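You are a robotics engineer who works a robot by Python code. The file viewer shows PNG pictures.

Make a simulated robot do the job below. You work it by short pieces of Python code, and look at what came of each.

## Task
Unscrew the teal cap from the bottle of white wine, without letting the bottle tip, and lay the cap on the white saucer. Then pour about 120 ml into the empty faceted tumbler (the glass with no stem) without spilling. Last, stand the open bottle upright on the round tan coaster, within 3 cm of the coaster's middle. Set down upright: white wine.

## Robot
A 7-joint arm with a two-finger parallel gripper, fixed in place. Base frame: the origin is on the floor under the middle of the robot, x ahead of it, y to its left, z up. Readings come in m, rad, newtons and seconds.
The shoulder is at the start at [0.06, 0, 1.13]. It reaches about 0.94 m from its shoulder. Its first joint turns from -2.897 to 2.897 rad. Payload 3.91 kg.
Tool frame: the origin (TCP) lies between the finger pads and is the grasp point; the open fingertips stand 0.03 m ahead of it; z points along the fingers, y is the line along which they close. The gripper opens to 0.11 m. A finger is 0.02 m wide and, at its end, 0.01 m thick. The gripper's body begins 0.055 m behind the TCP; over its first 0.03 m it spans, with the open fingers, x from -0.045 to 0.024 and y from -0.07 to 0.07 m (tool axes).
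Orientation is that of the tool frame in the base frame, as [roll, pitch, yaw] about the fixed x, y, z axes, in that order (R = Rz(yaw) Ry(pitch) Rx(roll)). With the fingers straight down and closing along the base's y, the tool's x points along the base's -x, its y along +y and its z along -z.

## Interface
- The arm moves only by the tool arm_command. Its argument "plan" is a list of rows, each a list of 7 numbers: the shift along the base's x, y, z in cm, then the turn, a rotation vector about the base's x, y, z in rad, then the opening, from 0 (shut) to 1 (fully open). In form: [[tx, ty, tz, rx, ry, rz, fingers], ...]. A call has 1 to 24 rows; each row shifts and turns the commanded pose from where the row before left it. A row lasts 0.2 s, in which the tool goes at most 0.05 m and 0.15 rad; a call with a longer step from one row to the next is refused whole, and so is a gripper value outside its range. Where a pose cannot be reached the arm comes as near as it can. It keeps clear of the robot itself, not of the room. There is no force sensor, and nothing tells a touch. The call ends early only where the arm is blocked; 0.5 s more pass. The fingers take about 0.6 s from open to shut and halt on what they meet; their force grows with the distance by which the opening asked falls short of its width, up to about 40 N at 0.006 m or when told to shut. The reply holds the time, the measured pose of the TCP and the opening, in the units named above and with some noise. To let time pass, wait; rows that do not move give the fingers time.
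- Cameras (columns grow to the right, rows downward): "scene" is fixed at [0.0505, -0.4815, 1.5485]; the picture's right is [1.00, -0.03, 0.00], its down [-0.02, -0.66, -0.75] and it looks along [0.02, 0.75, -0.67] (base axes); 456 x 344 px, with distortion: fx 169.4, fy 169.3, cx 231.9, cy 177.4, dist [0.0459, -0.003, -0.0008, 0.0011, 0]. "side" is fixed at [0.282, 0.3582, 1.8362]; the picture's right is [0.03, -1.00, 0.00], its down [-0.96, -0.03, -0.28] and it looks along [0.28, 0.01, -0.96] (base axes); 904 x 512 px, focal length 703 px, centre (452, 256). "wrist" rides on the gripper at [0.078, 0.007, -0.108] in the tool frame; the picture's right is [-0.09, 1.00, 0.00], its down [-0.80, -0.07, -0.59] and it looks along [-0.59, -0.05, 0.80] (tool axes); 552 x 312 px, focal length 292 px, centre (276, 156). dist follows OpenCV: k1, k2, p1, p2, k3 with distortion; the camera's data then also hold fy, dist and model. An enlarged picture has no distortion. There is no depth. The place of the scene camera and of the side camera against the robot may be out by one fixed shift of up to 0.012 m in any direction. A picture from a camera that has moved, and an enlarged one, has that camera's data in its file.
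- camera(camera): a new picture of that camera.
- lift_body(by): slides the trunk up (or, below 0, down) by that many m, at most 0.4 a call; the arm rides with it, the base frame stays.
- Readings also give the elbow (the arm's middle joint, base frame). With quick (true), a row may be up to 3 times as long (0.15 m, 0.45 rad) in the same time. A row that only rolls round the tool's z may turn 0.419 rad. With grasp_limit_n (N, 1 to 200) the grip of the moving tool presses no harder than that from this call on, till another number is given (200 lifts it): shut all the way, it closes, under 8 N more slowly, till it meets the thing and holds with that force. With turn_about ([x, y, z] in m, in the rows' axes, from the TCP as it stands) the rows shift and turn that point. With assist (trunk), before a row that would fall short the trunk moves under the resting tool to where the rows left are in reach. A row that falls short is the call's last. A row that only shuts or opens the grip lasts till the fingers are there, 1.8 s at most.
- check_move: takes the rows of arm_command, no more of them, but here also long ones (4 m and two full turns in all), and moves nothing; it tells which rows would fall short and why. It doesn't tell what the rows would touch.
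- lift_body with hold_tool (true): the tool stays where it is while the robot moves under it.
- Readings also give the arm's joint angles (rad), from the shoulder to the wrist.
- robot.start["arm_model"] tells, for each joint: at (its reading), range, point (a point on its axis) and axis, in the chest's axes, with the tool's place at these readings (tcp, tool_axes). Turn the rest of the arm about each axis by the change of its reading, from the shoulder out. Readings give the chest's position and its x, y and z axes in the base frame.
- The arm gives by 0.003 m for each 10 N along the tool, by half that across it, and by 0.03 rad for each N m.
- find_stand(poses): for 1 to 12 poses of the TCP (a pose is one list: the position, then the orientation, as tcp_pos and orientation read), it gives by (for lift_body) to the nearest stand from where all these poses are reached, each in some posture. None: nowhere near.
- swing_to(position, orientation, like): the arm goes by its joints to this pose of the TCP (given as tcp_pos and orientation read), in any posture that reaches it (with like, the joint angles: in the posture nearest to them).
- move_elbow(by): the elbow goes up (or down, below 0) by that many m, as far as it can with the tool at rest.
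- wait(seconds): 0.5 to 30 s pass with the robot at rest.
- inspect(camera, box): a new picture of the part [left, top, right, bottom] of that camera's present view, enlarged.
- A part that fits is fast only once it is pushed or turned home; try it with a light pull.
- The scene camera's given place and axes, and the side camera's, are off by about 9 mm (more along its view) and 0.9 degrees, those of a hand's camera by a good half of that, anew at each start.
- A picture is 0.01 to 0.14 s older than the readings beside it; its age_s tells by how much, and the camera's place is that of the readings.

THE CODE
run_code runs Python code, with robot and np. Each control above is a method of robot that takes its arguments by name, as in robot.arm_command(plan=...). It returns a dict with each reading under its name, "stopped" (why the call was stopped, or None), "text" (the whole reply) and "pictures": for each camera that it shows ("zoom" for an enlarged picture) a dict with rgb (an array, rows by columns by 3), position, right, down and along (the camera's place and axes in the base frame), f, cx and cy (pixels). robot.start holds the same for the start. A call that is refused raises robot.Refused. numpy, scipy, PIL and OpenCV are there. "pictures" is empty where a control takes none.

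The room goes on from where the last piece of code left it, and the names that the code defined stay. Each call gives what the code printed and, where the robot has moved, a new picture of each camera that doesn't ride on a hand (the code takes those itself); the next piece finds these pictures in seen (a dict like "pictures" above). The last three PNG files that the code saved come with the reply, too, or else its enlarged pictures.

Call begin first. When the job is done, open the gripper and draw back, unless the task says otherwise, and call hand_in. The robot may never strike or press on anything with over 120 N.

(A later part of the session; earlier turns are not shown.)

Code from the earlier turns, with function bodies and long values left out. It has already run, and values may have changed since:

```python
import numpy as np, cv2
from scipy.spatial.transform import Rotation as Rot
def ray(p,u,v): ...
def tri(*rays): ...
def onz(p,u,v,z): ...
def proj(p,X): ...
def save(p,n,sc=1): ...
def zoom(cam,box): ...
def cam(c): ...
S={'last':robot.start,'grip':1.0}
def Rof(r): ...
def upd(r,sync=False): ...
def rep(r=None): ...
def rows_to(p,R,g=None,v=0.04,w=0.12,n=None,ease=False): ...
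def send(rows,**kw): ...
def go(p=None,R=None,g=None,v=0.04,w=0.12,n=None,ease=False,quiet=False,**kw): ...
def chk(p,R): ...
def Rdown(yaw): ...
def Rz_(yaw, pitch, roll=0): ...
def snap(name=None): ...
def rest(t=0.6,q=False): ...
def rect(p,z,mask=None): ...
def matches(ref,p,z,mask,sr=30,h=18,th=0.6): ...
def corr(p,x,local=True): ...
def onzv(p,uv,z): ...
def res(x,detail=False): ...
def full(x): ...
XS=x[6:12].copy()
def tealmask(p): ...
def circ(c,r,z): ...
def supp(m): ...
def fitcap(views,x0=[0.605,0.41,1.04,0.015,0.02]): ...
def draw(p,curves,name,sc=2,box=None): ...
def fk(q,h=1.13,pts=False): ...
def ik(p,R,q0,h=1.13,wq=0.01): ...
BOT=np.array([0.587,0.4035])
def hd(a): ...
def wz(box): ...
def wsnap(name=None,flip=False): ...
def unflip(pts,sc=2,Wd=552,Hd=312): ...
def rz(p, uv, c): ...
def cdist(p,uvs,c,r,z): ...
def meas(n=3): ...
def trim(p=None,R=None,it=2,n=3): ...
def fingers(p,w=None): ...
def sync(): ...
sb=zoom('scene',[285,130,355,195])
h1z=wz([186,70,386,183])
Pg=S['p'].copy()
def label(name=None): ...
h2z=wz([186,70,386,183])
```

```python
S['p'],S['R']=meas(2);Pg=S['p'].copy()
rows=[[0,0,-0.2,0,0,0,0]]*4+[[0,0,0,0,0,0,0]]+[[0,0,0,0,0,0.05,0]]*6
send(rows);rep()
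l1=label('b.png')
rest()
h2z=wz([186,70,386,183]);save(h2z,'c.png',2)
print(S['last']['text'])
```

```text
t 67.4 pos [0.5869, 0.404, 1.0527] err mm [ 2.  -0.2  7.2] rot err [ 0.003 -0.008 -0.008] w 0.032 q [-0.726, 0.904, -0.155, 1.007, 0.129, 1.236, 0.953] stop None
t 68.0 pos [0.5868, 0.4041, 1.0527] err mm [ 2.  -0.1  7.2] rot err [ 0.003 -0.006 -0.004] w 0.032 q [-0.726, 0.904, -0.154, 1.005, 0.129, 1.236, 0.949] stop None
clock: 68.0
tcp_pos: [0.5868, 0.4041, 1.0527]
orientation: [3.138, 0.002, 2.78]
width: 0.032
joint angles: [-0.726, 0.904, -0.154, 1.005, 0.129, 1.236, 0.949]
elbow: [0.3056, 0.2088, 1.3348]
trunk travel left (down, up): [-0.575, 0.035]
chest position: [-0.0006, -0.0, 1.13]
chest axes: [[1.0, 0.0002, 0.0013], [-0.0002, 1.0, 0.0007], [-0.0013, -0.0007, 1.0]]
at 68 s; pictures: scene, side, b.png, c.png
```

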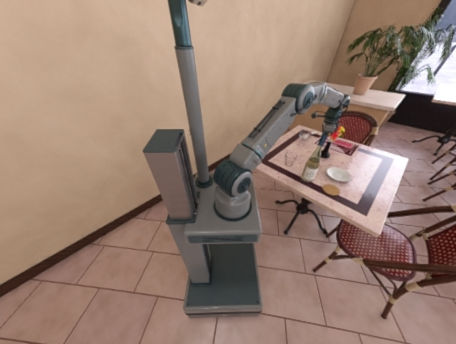

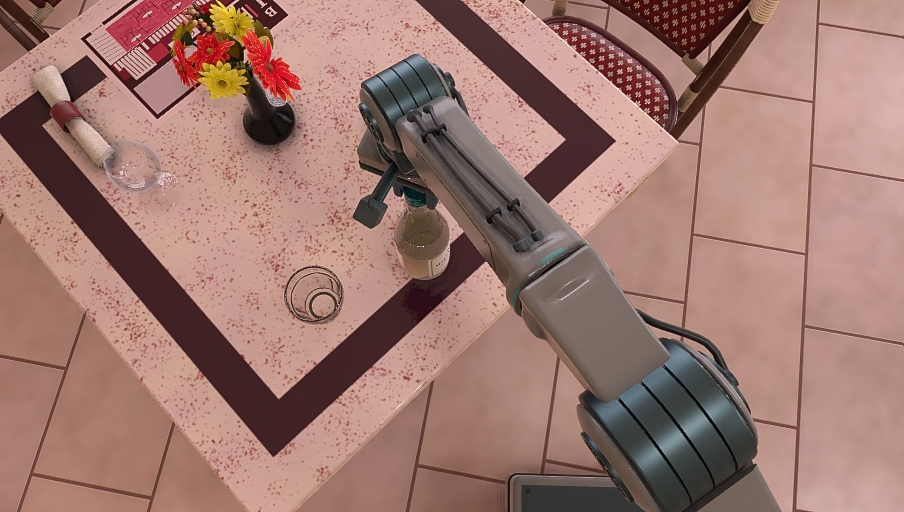

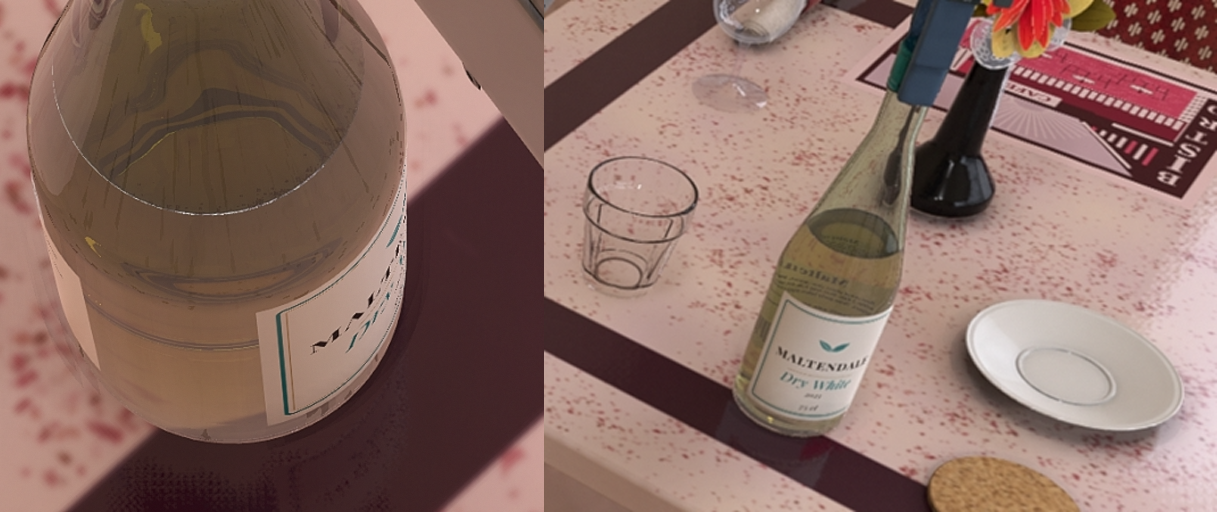

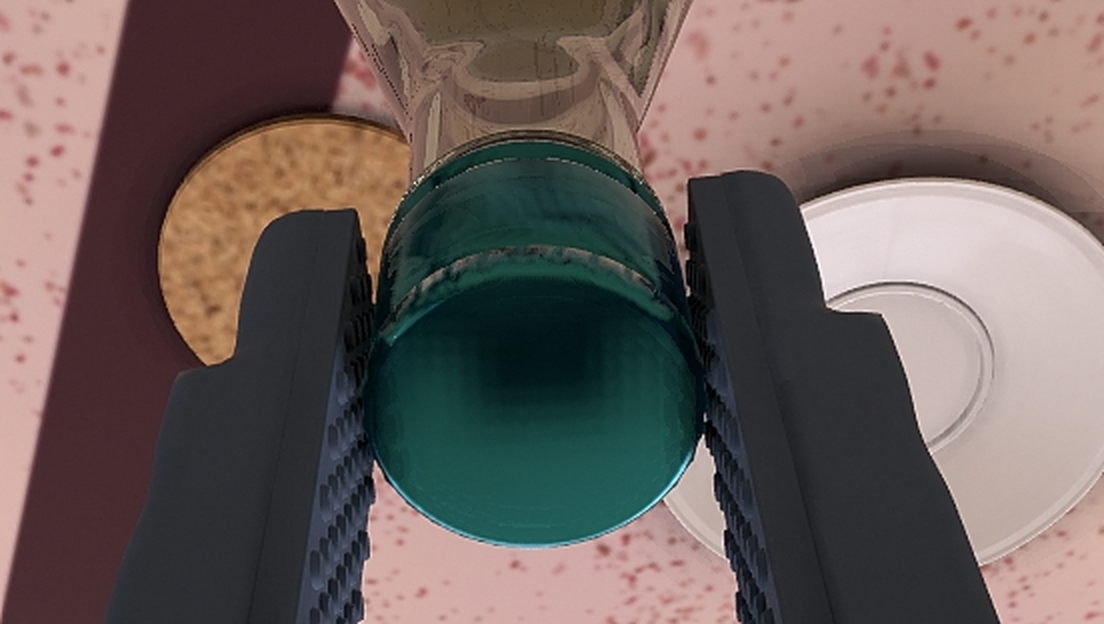

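```python
for i in range(4):
    send([[0,0,0.2,0,0,0,0]]*2);rest(0.5,True);print(i,S['last']['tcp_pos'],S['last']['orientation'])
    if S['last']['tcp_pos'][2]>1.0545: break
```

```text
0 [0.5868, 0.404, 1.0527] [3.139, 0.001, 2.782]
1 [0.5869, 0.4041, 1.0527] [3.139, 0.001, 2.782]
2 [0.5868, 0.4035, 1.0528] [3.139, 0.001, 2.782]
3 [0.5873, 0.4036, 1.0528] [3.141, -0.001, 2.782]
at 73 s; pictures: scene, side
```

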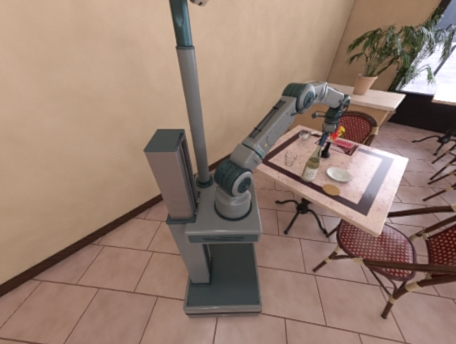

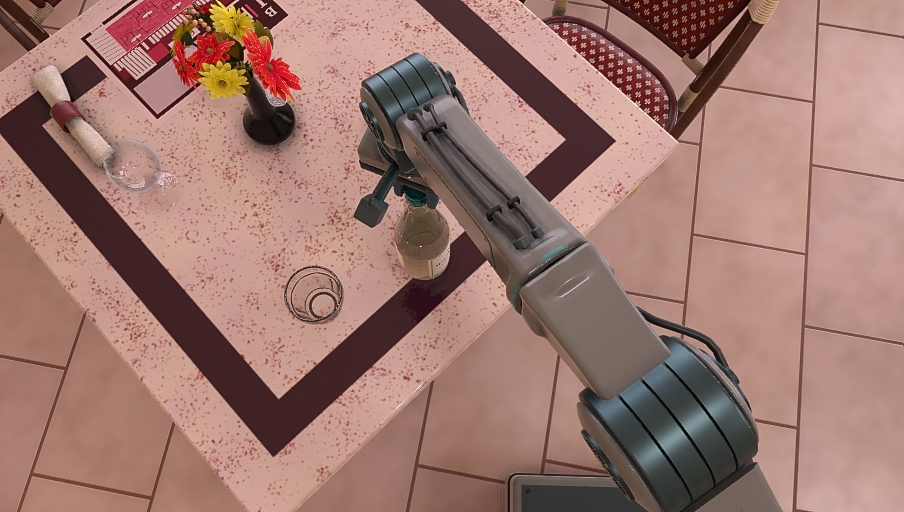

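```python
for i in range(3):
    send([[0,0,0.15,0,0,0,0]]*2);rest(0.5,True);print(i,S['last']['tcp_pos'],S['last']['orientation'],S['last']['joint angles'])
    if S['last']['tcp_pos'][2]>1.0545: break
```

```text
0 [0.5869, 0.4035, 1.0536] [-3.139, -0.001, 2.786] [-0.724, 0.899, -0.154, 1.007, 0.126, 1.244, 0.944]
1 [0.5878, 0.4042, 1.0561] [-3.139, -0.003, 2.788] [-0.723, 0.899, -0.154, 1.0, 0.126, 1.251, 0.944]
at 76 s; pictures: scene, side
```

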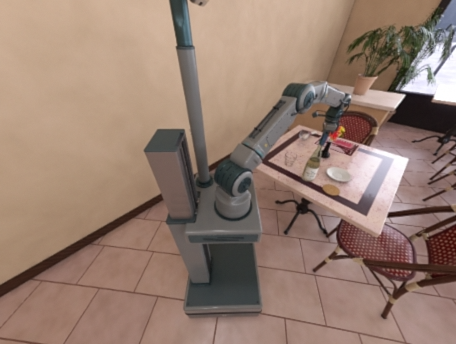

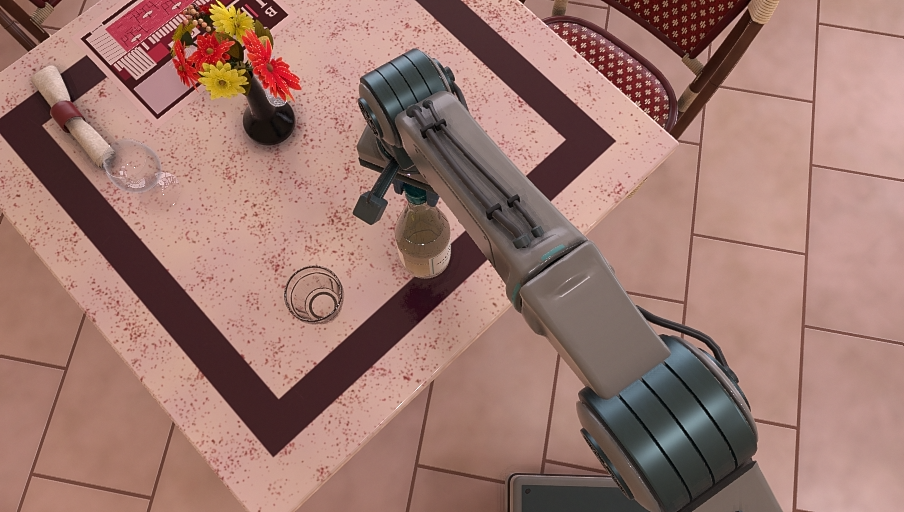

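```python
ang=np.linspace(np.pi-1.15,np.pi+1.15,461);zz=np.linspace(0.775,0.86,86)
def unwrap(c=None):
    c=np.array(S['last']['tcp_pos'][:2]) if c is None else c
    p=corr(zoom('side',[390,215,470,290]),XS)
    a,z=np.meshgrid(ang+0.15,zz[::-1])
    P=np.stack([c[0]+0.04*np.cos(a),c[1]+0.04*np.sin(a),z],-1)
    uv=(proj(p,P)-0.5).astype(np.float32)
    return cv2.remap(p['rgb'],uv[...,0],uv[...,1],cv2.INTER_LINEAR)
def stack(ims,name): save(np.vstack([cv2.resize(i,None,fx=2,fy=2,interpolation=cv2.INTER_CUBIC) for i in ims]),name)
off=8
send([[0,0,-0.2,0,0,0,0]]*4);off=0;rep()
u0=unwrap()
send([[0,0,-0.25,0,0,0,0]]*8);off=-20;rep()
u1=unwrap()
send([[0,0,0,0,0,0.1,0]]*3);rep();rest()
u2=unwrap()
stack([u0,u1,u2],'a.png')
h2z=wz([186,70,386,183]);save(h2z,'c.png',2)
```

```text
t 76.9 pos [0.588, 0.4025, 1.0522] err mm [ 3.1 -1.7 -7.3] rot err [-0.     0.     0.004] w 0.032 q [-0.723, 0.902, -0.152, 1.009, 0.127, 1.241, 0.942] stop None
t 78.8 pos [0.5868, 0.4006, 1.0529] err mm [ 2.  -3.6 13.4] rot err [ 0.003 -0.011  0.002] w 0.032 q [-0.723, 0.908, -0.152, 1.005, 0.126, 1.232, 0.944] stop None
t 80.0 pos [0.5878, 0.4024, 1.0517] err mm [ 3.  -1.9 12.2] rot err [ 0.002 -0.017 -0.006] w 0.032 q [-0.696, 0.902, -0.093, 1.011, 0.07, 1.222, 0.679] stop None
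t 80.6 pos [0.5879, 0.4024, 1.0517] err mm [ 3.  -1.9 12.2] rot err [ 0.004 -0.018 -0.005] w 0.032 q [-0.696, 0.902, -0.093, 1.012, 0.07, 1.222, 0.677] stop None
at 81 s; pictures: scene, side, a.png, c.png
```

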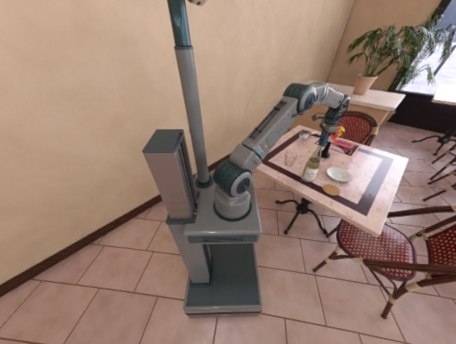

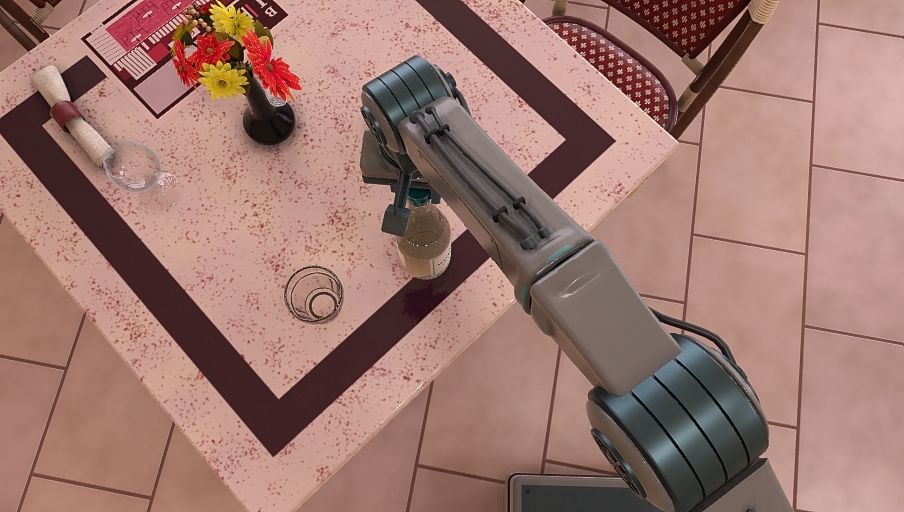

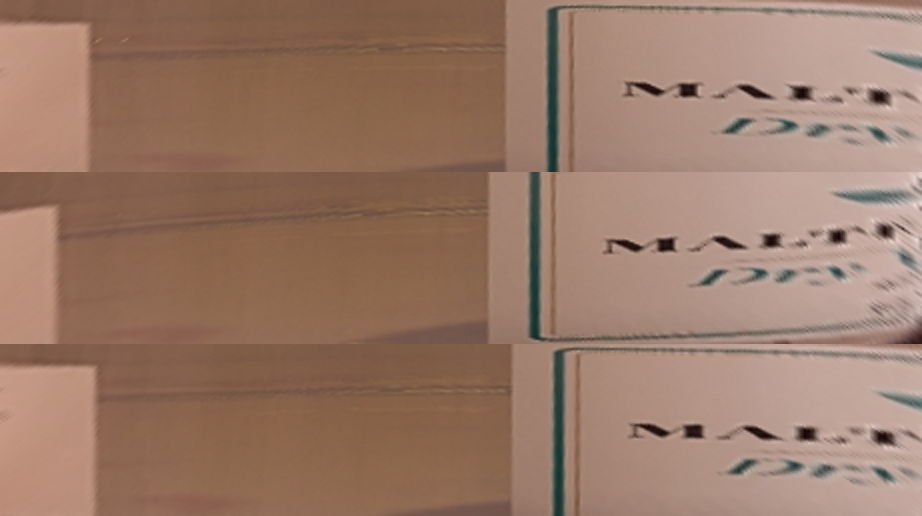

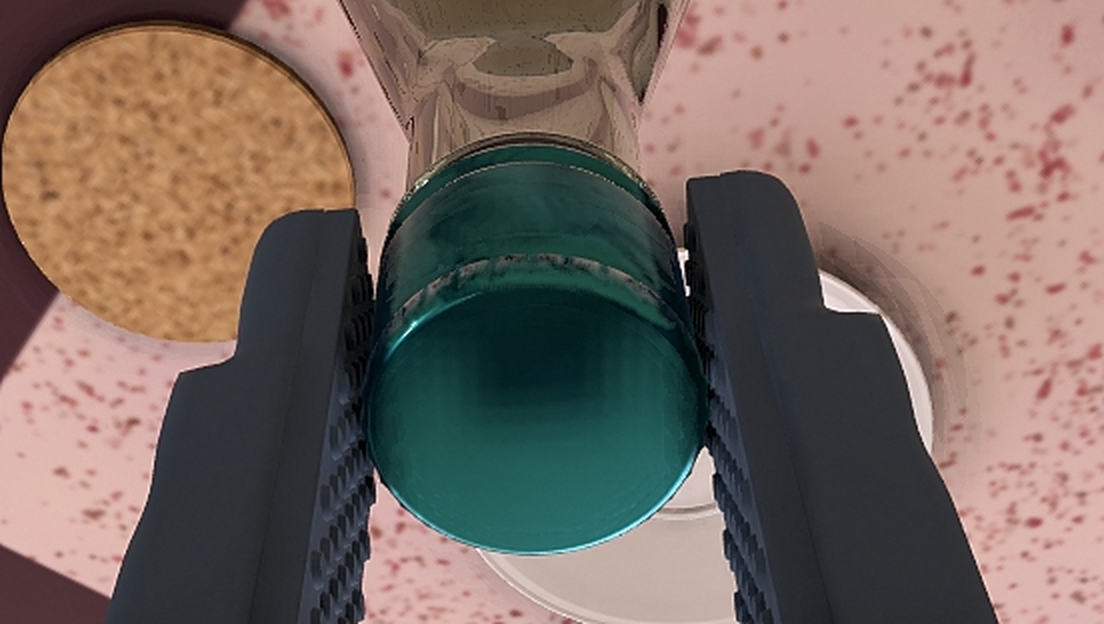

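```python
BC=np.array([0.5878,0.4025])
u0=unwrap(BC)
send([[0,0,0.25,0,0,0,0]]*3);off=-12.5;rep()
u1=unwrap(BC)
send([[0,0,0,0,0,0.1,0]]*3);rep();rest()
u2=unwrap(BC)
stack([u0,u1,u2],'a.png')
h2z=wz([186,70,386,183]);save(h2z,'c.png',2)
label('b.png');
```

```text
t 81.4 pos [0.5875, 0.4019, 1.0526] err mm [ 2.7 -2.4  5.6] rot err [ 0.001 -0.014 -0.001] w 0.032 q [-0.698, 0.901, -0.093, 1.011, 0.07, 1.225, 0.677] stop None
t 82.4 pos [0.5874, 0.4046, 1.0518] err mm [2.6 0.4 4.8] rot err [ 0.008 -0.016  0.001] w 0.032 q [-0.667, 0.897, -0.026, 1.014, 0.021, 1.216, 0.401] stop None
t 83.0 pos [0.5873, 0.4045, 1.0518] err mm [2.5 0.3 4.8] rot err [ 0.01  -0.015  0.003] w 0.032 q [-0.665, 0.897, -0.026, 1.014, 0.021, 1.218, 0.398] stop None
at 83 s; pictures: scene, side, a.png, c.png, b.png
```

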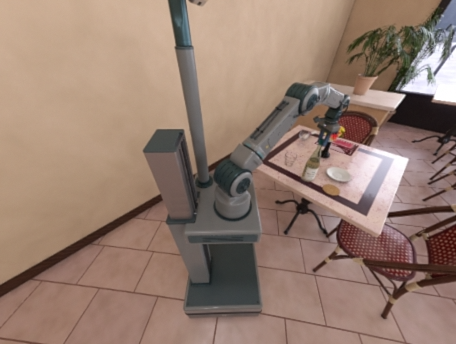

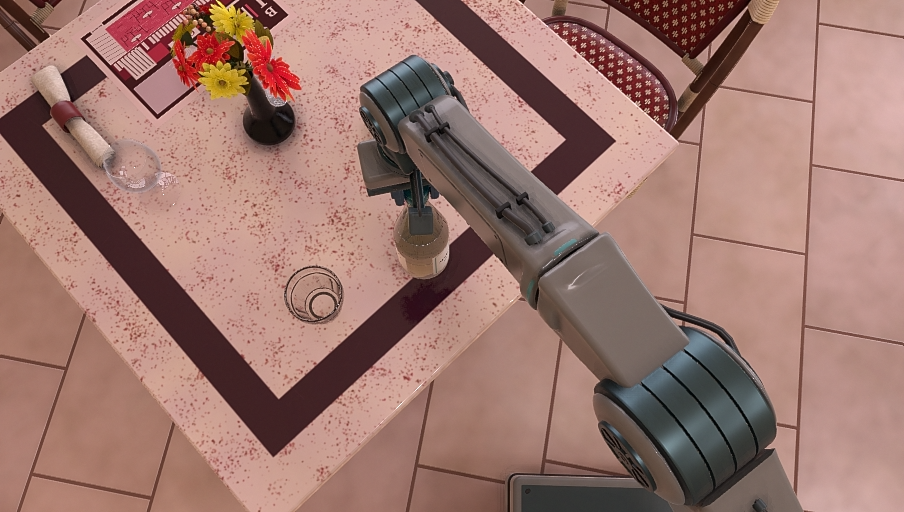

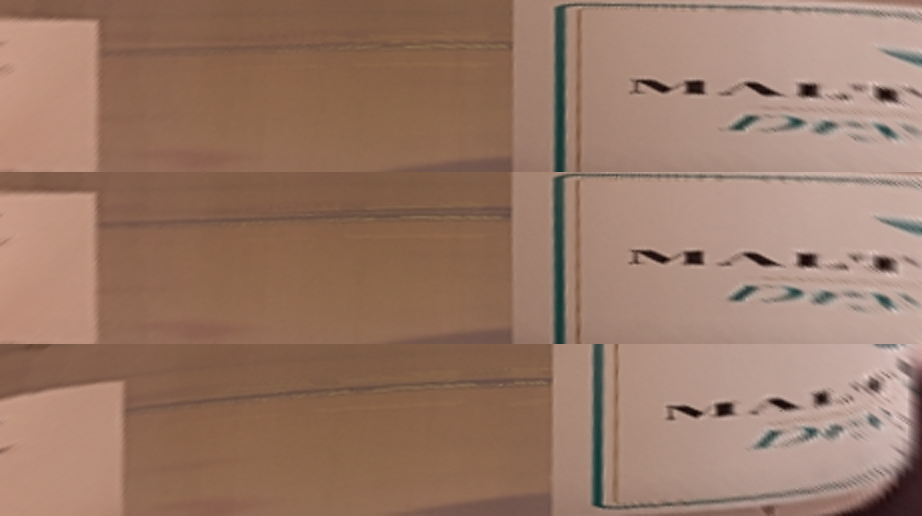

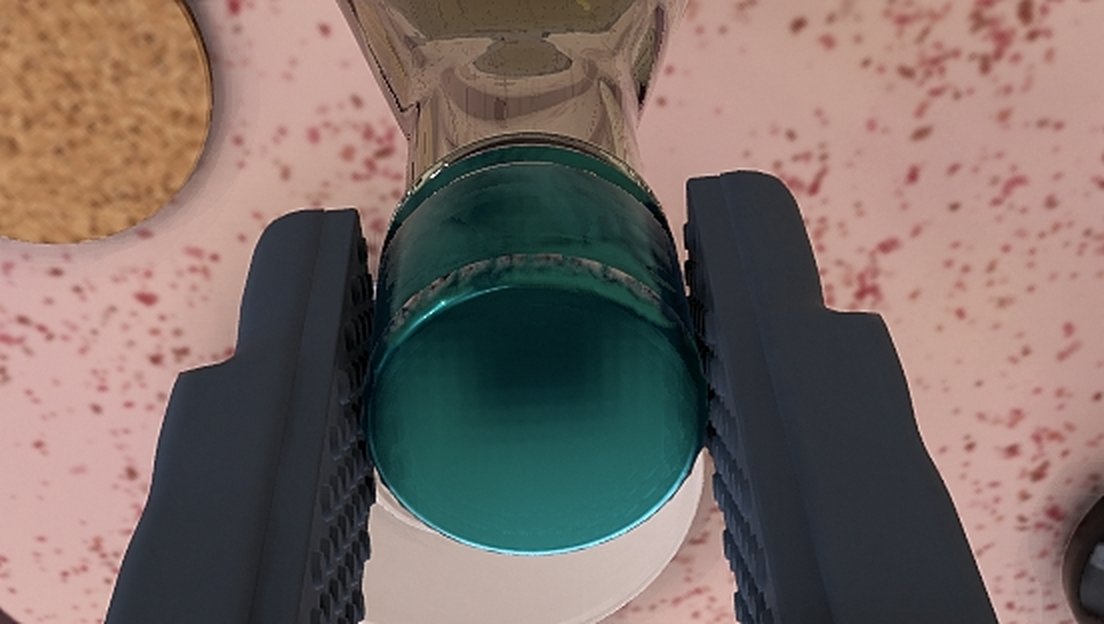

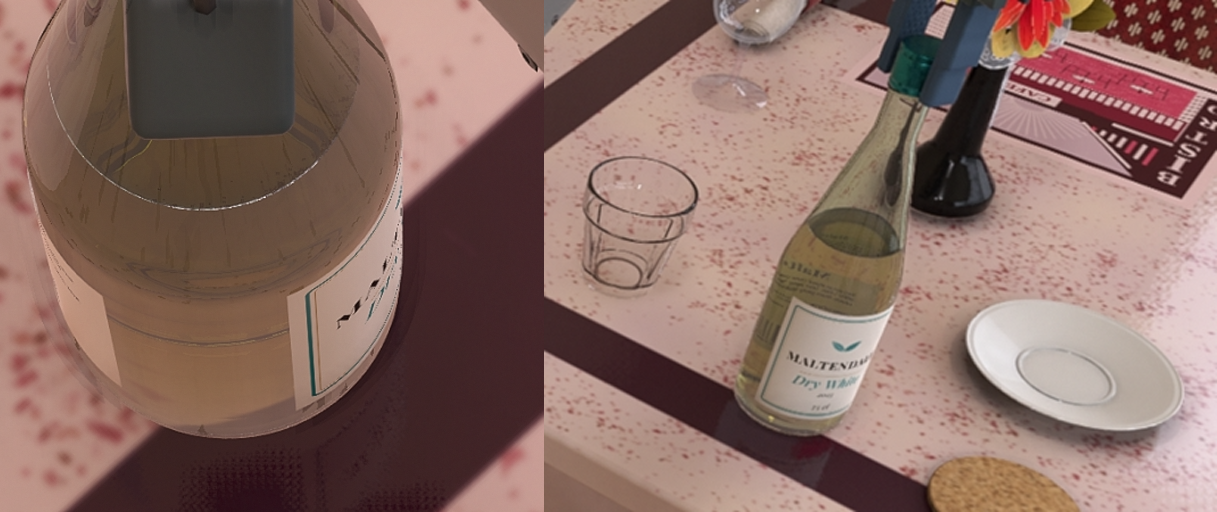

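```python
def tilt(r=None):
    r=r or S['last'];z=Rof(r).apply([0,0,-1.]);return np.cross(z,[0,0,1.])  # rotvec that levels the hand
def yawof(r=None):
    r=r or S['last'];x=-Rof(r).apply([1,0,0.]);return np.arctan2(x[1],x[0])
print(tilt(),yawof())
t=tilt()
send([[0,0,-0.15,t[0]/3,t[1]/3,0,0]]*3);off=-17;rep();print(tilt())
u0=unwrap()
send([[0,0,0.01,0,0,0.1,0]]*4);rep();print(tilt(),yawof())
u1=unwrap()
send([[0,0,0.01,0,0,0.1,0]]*4);rep();print(tilt(),yawof())
u2=unwrap()
stack([u0,u1,u2],'a.png')
h2z=wz([186,70,386,183]);save(h2z,'c.png',2)
label('b.png');
```

```text
[-0.0079  0.0125  0.    ] 0.24559265358979332
t 83.7 pos [0.5876, 0.4045, 1.0518] err mm [2.8 0.3 9.3] rot err [ 0.016 -0.023  0.002] w 0.032 q [-0.665, 0.904, -0.024, 1.002, 0.021, 1.227, 0.398] stop None
[-0.0066  0.0076  0.    ]
t 84.9 pos [0.5878, 0.4043, 1.0529] err mm [ 3.  0. 10.] rot err [ 0.023 -0.018 -0.003] w 0.032 q [-0.625, 0.899, 0.059, 1.012, -0.047, 1.222, 0.037] stop None
[-0.0078  0.0079  0.    ] 0.6395926535897936
t 86.1 pos [0.588, 0.4048, 1.053] err mm [3.1 0.5 9.7] rot err [ 0.024 -0.013 -0.004] w 0.032 q [-0.588, 0.906, 0.14, 1.005, -0.119, 1.23, -0.325] stop None
[-0.0063  0.009   0.    ] 1.038592653589793
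at 86 s; pictures: scene, side, a.png, c.png, b.png
```

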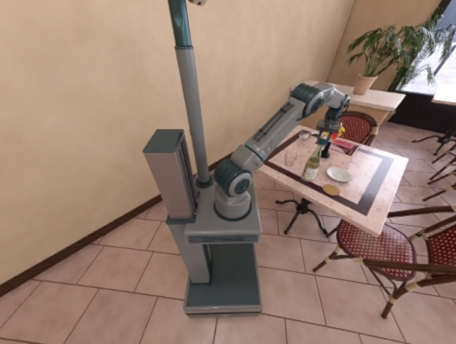

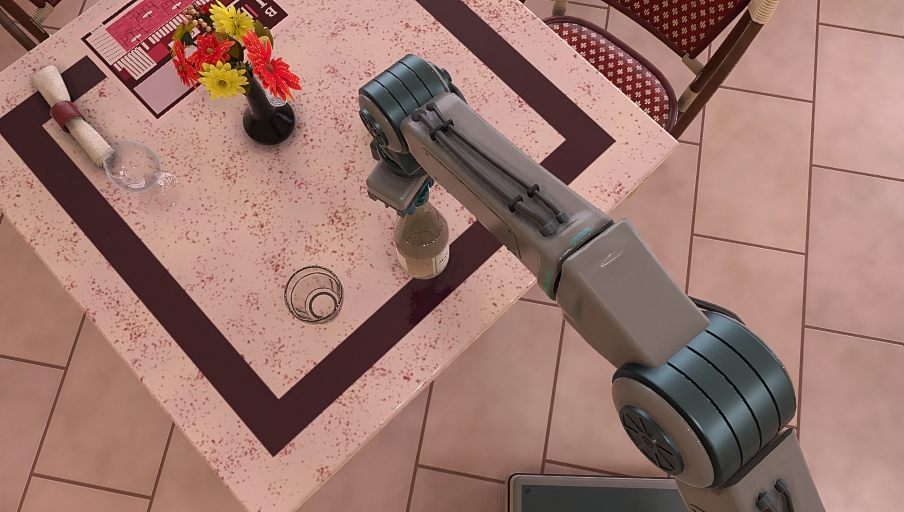

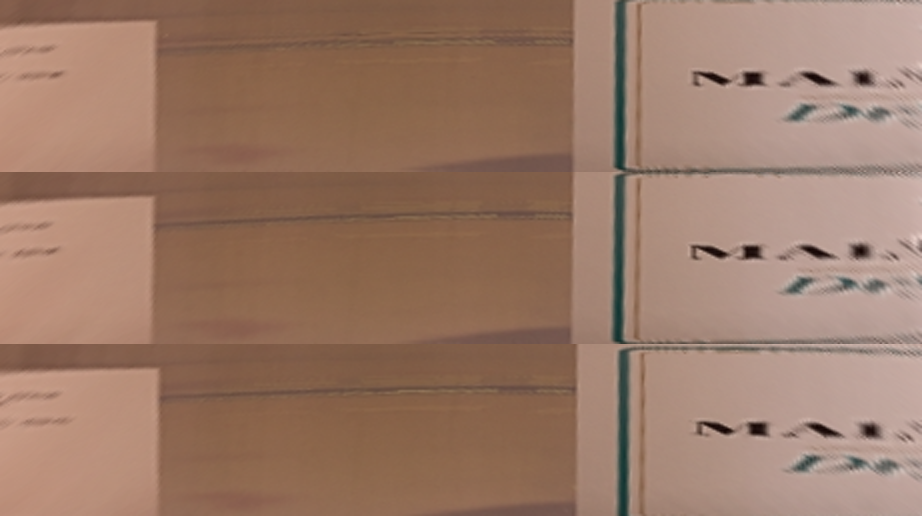

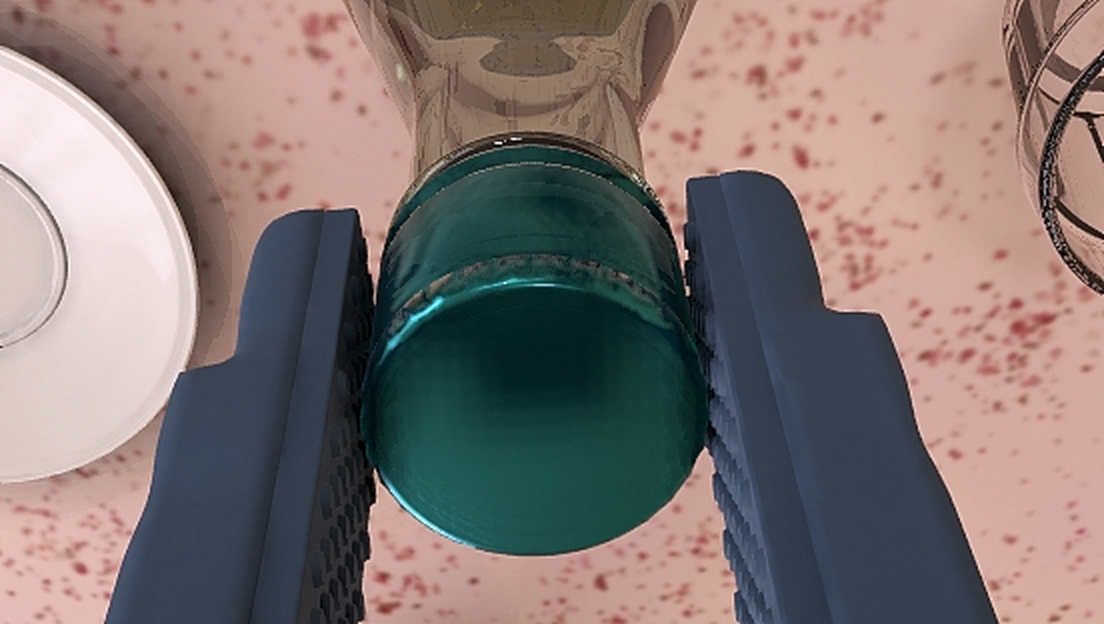

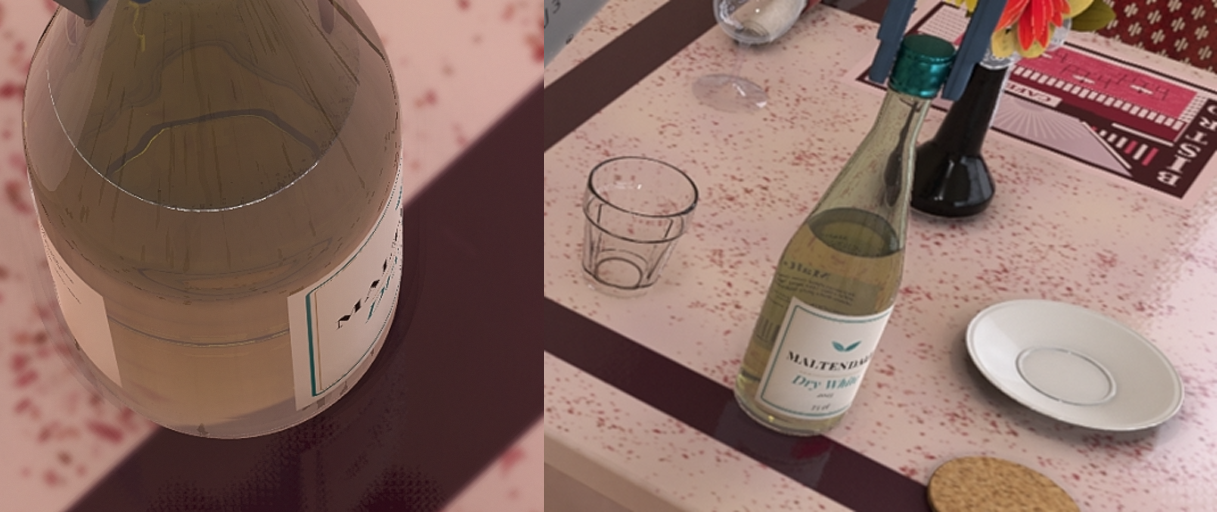

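```python
def twist(a,n,dz=0.0):
    ax=S['R'].apply([0,0,-1.])
    send([[0,0,dz*100/n,*(ax*a/n),0]]*n);r=S['last'];print('pos',r['tcp_pos'],'w',r['width'],'q7',r['joint angles'][6],'yaw',round(yawof(),3),'tilt',tilt(),'cmd z',round(S['p'][2],4))
print(S['R'].apply([0,0,-1.]))
t=np.cross(S['R'].apply([0,0,-1.]),[0,0,1.])*0.4
send([[0,0,0.1,t[0]/3,t[1]/3,0,0]]*3);rep()
us=[unwrap(BC)]
for i in range(3):
    twist(0.6,5,0.0005);us.append(unwrap(BC))
stack(us,'a.png')
h2z=wz([186,70,386,183]);save(h2z,'c.png',2)
label('b.png');
```

```text
[0.0036 0.0176 0.9998]
t 86.8 pos [0.588, 0.4043, 1.0531] err mm [3.1 0.  6.8] rot err [ 0.017 -0.009  0.003] w 0.032 q [-0.585, 0.902, 0.143, 1.009, -0.119, 1.229, -0.333] stop None
pos [0.5875, 0.4032, 1.0531] w 0.032 q7 -0.878 yaw 1.644 tilt [-0.0054  0.0052  0.    ] cmd z 1.0468
pos [0.5878, 0.4031, 1.0534] w 0.032 q7 -1.428 yaw 2.242 tilt [-0.006   0.0011  0.    ] cmd z 1.0473
pos [0.5871, 0.4033, 1.0531] w 0.032 q7 -1.977 yaw 2.839 tilt [-0.0034  0.0011  0.    ] cmd z 1.0478
at 91 s; pictures: scene, side, a.png, c.png, b.png
```

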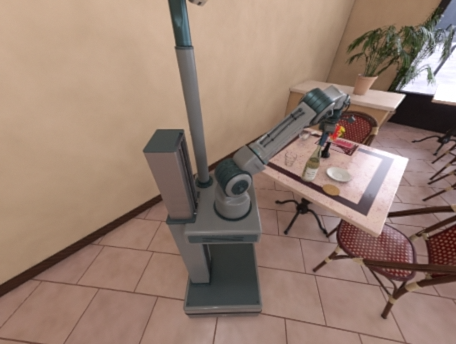

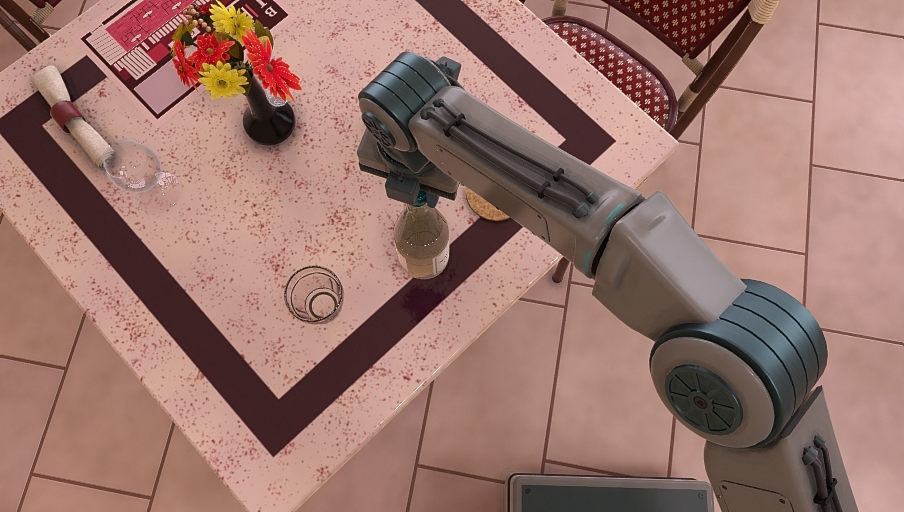

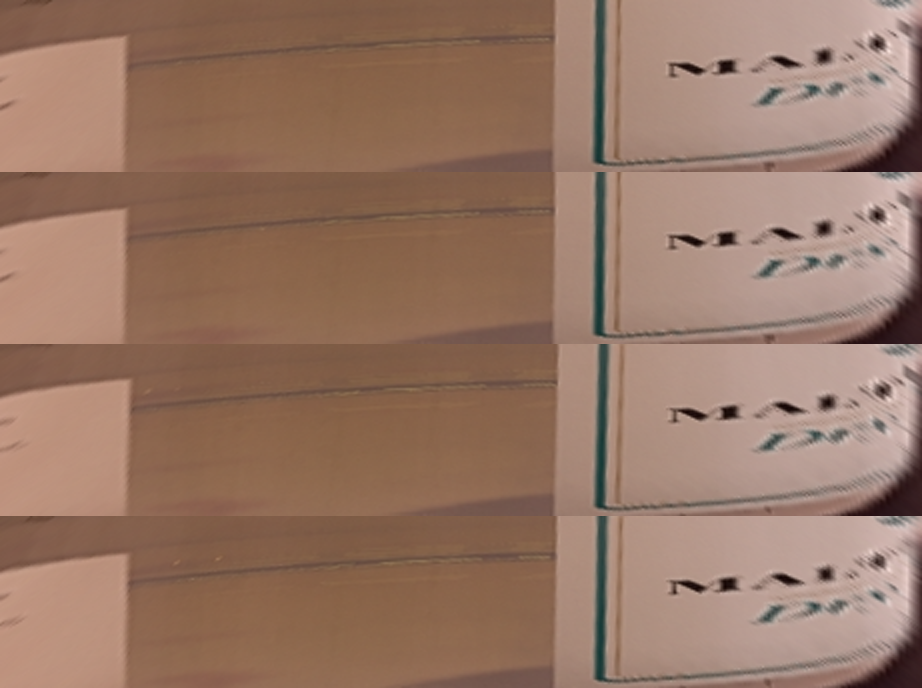

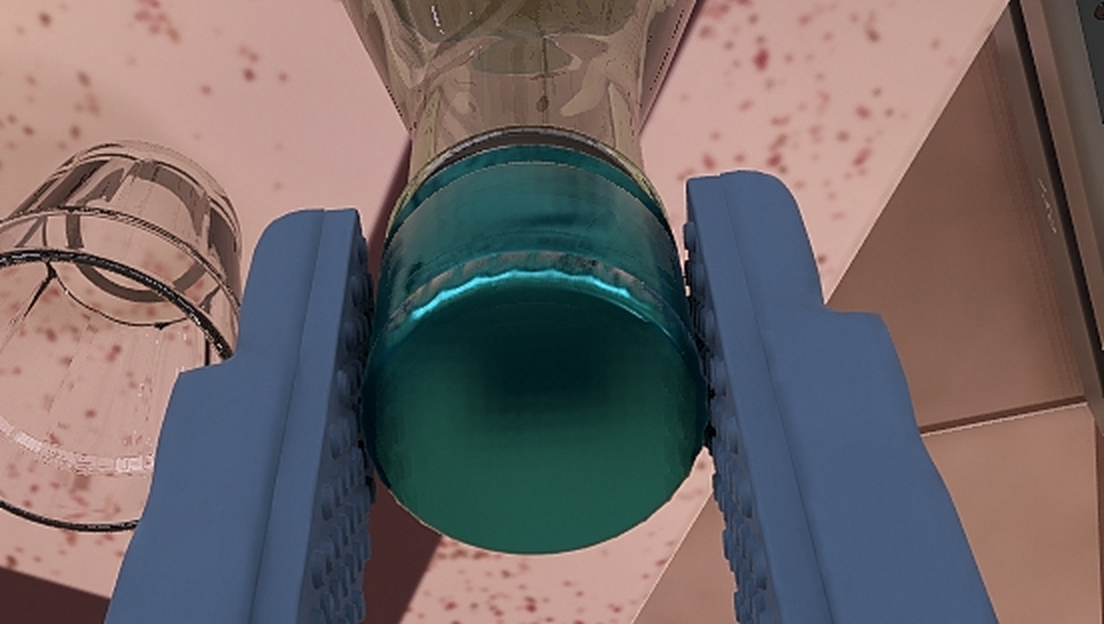

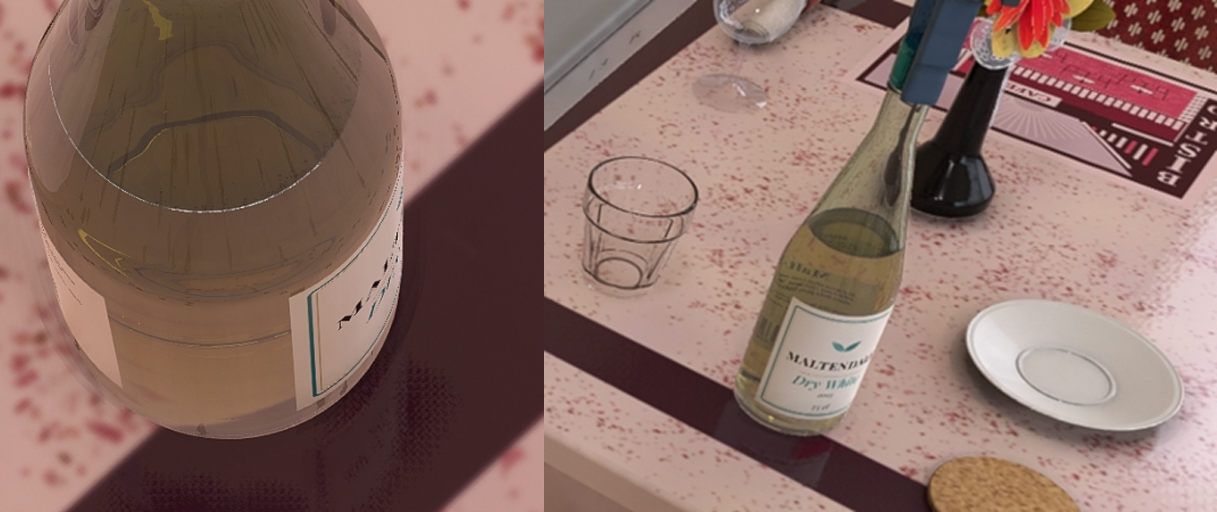

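```python
twist(0.5,4,0.0005)
t=np.cross(S['R'].apply([0,0,-1.]),[0,0,1.])*0.7
send([[0,0,0.24,t[0]/5,t[1]/5,0,0]]*5);rep();print(tilt())
send([[0,0,0,0,0,0,0.29],[0,0,0,0,0,0,0.33],[0,0,0,0,0,0,0.5],[0,0,0,0,0,0,0.5]]);rep();print(tilt())
h1z=wz([186,70,386,183]);save(h1z,'a.png',2)
ax=S['R'].apply([0,0,-1.])
send([[0,0,0,0,0,-0.14,0.5]]*35);rep();print(tilt(),yawof())
h2z=wz([186,70,386,183]);save(h2z,'b.png',2)
```

```text
pos [0.5874, 0.4033, 1.0534] w 0.032 q7 -2.445 yaw -2.94 tilt [-0.0031  0.0024  0.    ] cmd z 1.0483
t 93.6 pos [0.587, 0.404, 1.0535] err mm [ 2.1 -0.2 -6.8] rot err [0.005 0.001 0.005] w 0.032 q [-0.384, 0.965, 0.599, 1.004, -0.499, 1.299, -2.447] stop None
[-0.0014 -0.0013  0.    ]
t 95.0 pos [0.5877, 0.403, 1.0524] err mm [ 2.9 -1.2 -7.9] rot err [-0.001  0.006  0.005] w 0.0552 q [-0.382, 0.965, 0.599, 1.005, -0.497, 1.304, -2.45] stop None
[ 0.004  -0.0063  0.    ]
t 102.7 pos [0.5869, 0.4014, 1.0531] err mm [ 2.  -2.9 -7.2] rot err [-0.006  0.006  0.003] w 0.0552 q [-0.834, 0.93, -0.396, 1.004, 0.326, 1.269, 2.042] stop None
[ 0.0071 -0.0035  0.    ] -1.554592653589793
at 103 s; pictures: scene, side, a.png, b.png
```

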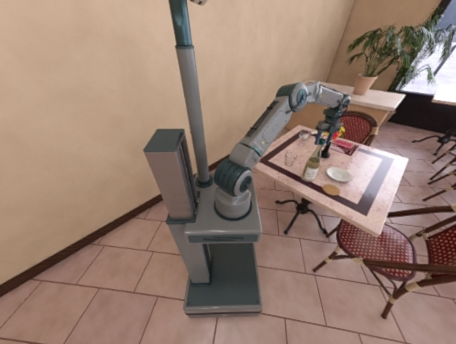

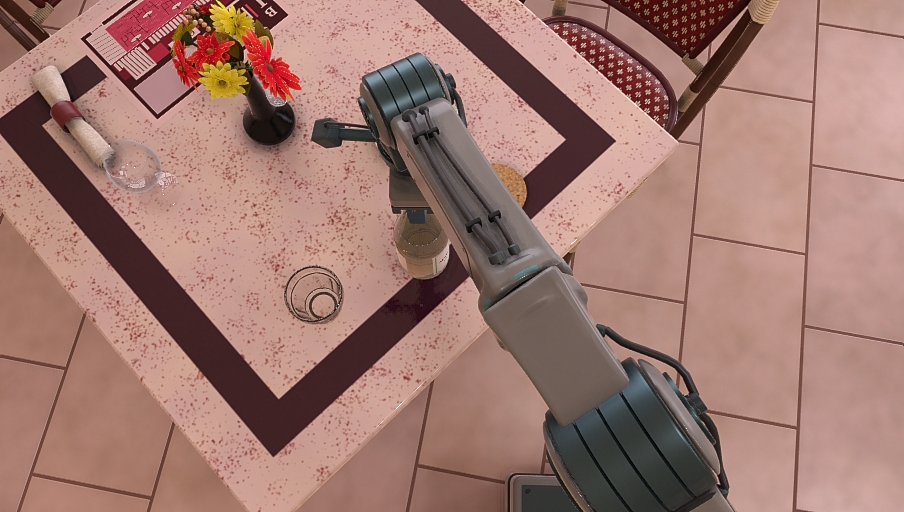

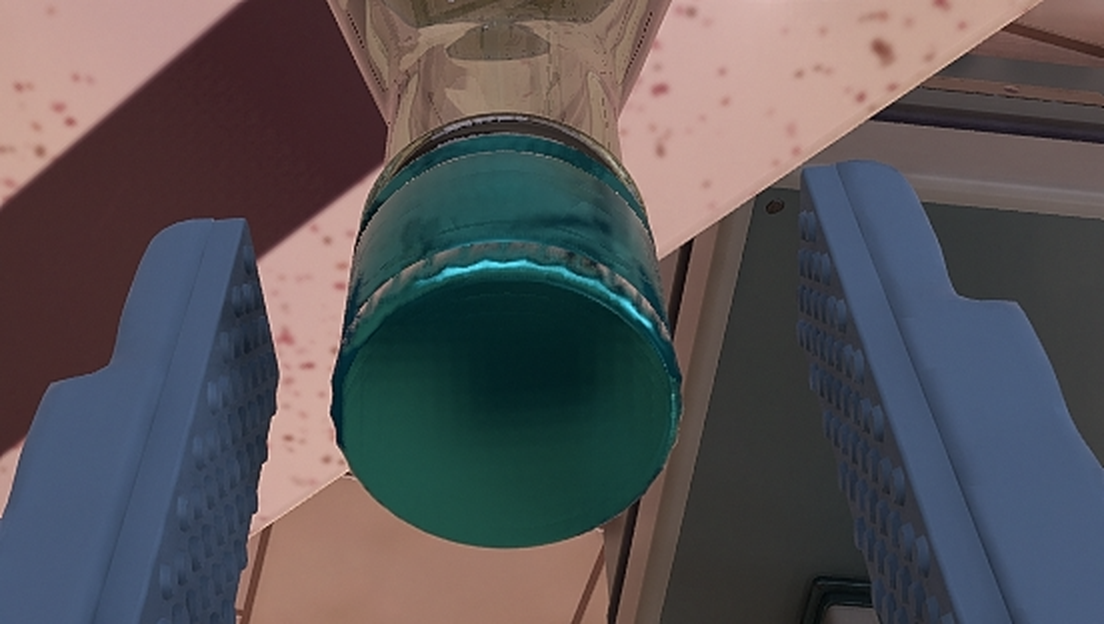

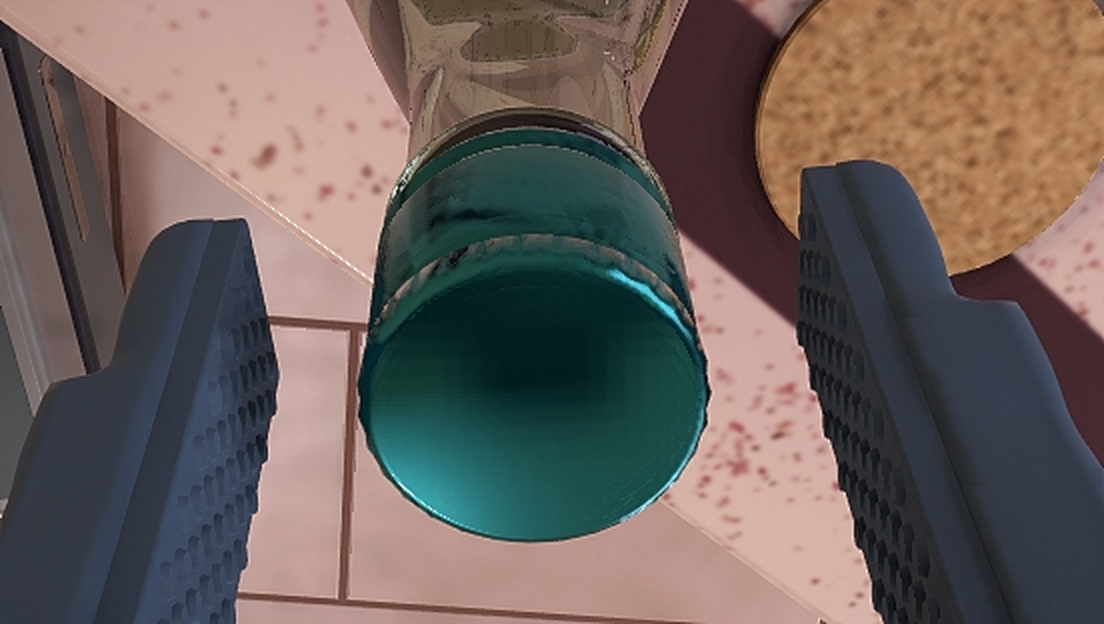

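```python
sync()
go([0.587,0.4036,1.0545],Rdown(-1.55),g=0.34,n=3);print(tilt())
send([[0,0,0,0,0,0,0.29],[0,0,0,0,0,0,0.26],[0,0,0,0,0,0,0.0],[0,0,0,0,0,0,0.0]]);rep();print(tilt())
send([[0,0,-0.2,0,0,0,0]]*4);rep()
us=[unwrap(BC)]
for i in range(4):
    twist(0.75,6,0.0004);us.append(unwrap(BC))
stack(us,'a.png')
h2z=wz([186,70,386,183]);save(h2z,'c.png',2)
```

```text
t 104.5 pos [0.5873, 0.4044, 1.0541] err mm [ 0.3  0.8 -0.4] rot err [ 0.002  0.001 -0.002] w 0.0369 q [-0.833, 0.932, -0.393, 0.995, 0.332, 1.269, 2.04] stop None
[-0.002  -0.0006  0.    ]
t 106.5 pos [0.5875, 0.4046, 1.0544] err mm [ 0.5  1.  -0.1] rot err [ 0.    -0.001 -0.003] w 0.0318 q [-0.836, 0.932, -0.394, 0.998, 0.328, 1.265, 2.042] stop None
[-0.      0.0006  0.    ]
t 107.6 pos [0.5872, 0.4042, 1.0544] err mm [0.2 0.6 7.9] rot err [ 0.007 -0.005 -0.004] w 0.0318 q [-0.834, 0.93, -0.393, 1.002, 0.332, 1.257, 2.04] stop None
pos [0.5865, 0.4056, 1.0554] w 0.0318 q7 1.36 yaw -0.808 tilt [-0.0053  0.0012  0.    ] cmd z 1.0469
pos [0.5863, 0.4054, 1.0558] w 0.0318 q7 0.672 yaw -0.054 tilt [-0.0018 -0.0029  0.    ] cmd z 1.0473
pos [0.587, 0.4051, 1.0558] w 0.0318 q7 -0.01 yaw 0.693 tilt [-0.0002  0.0011  0.    ] cmd z 1.0477
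pos [0.5875, 0.4047, 1.0558] w 0.0318 q7 -0.698 yaw 1.447 tilt [ 0.0011  0.0005 -0.    ] cmd z 1.0481
at 114 s; pictures: scene, side, a.png, c.png
```

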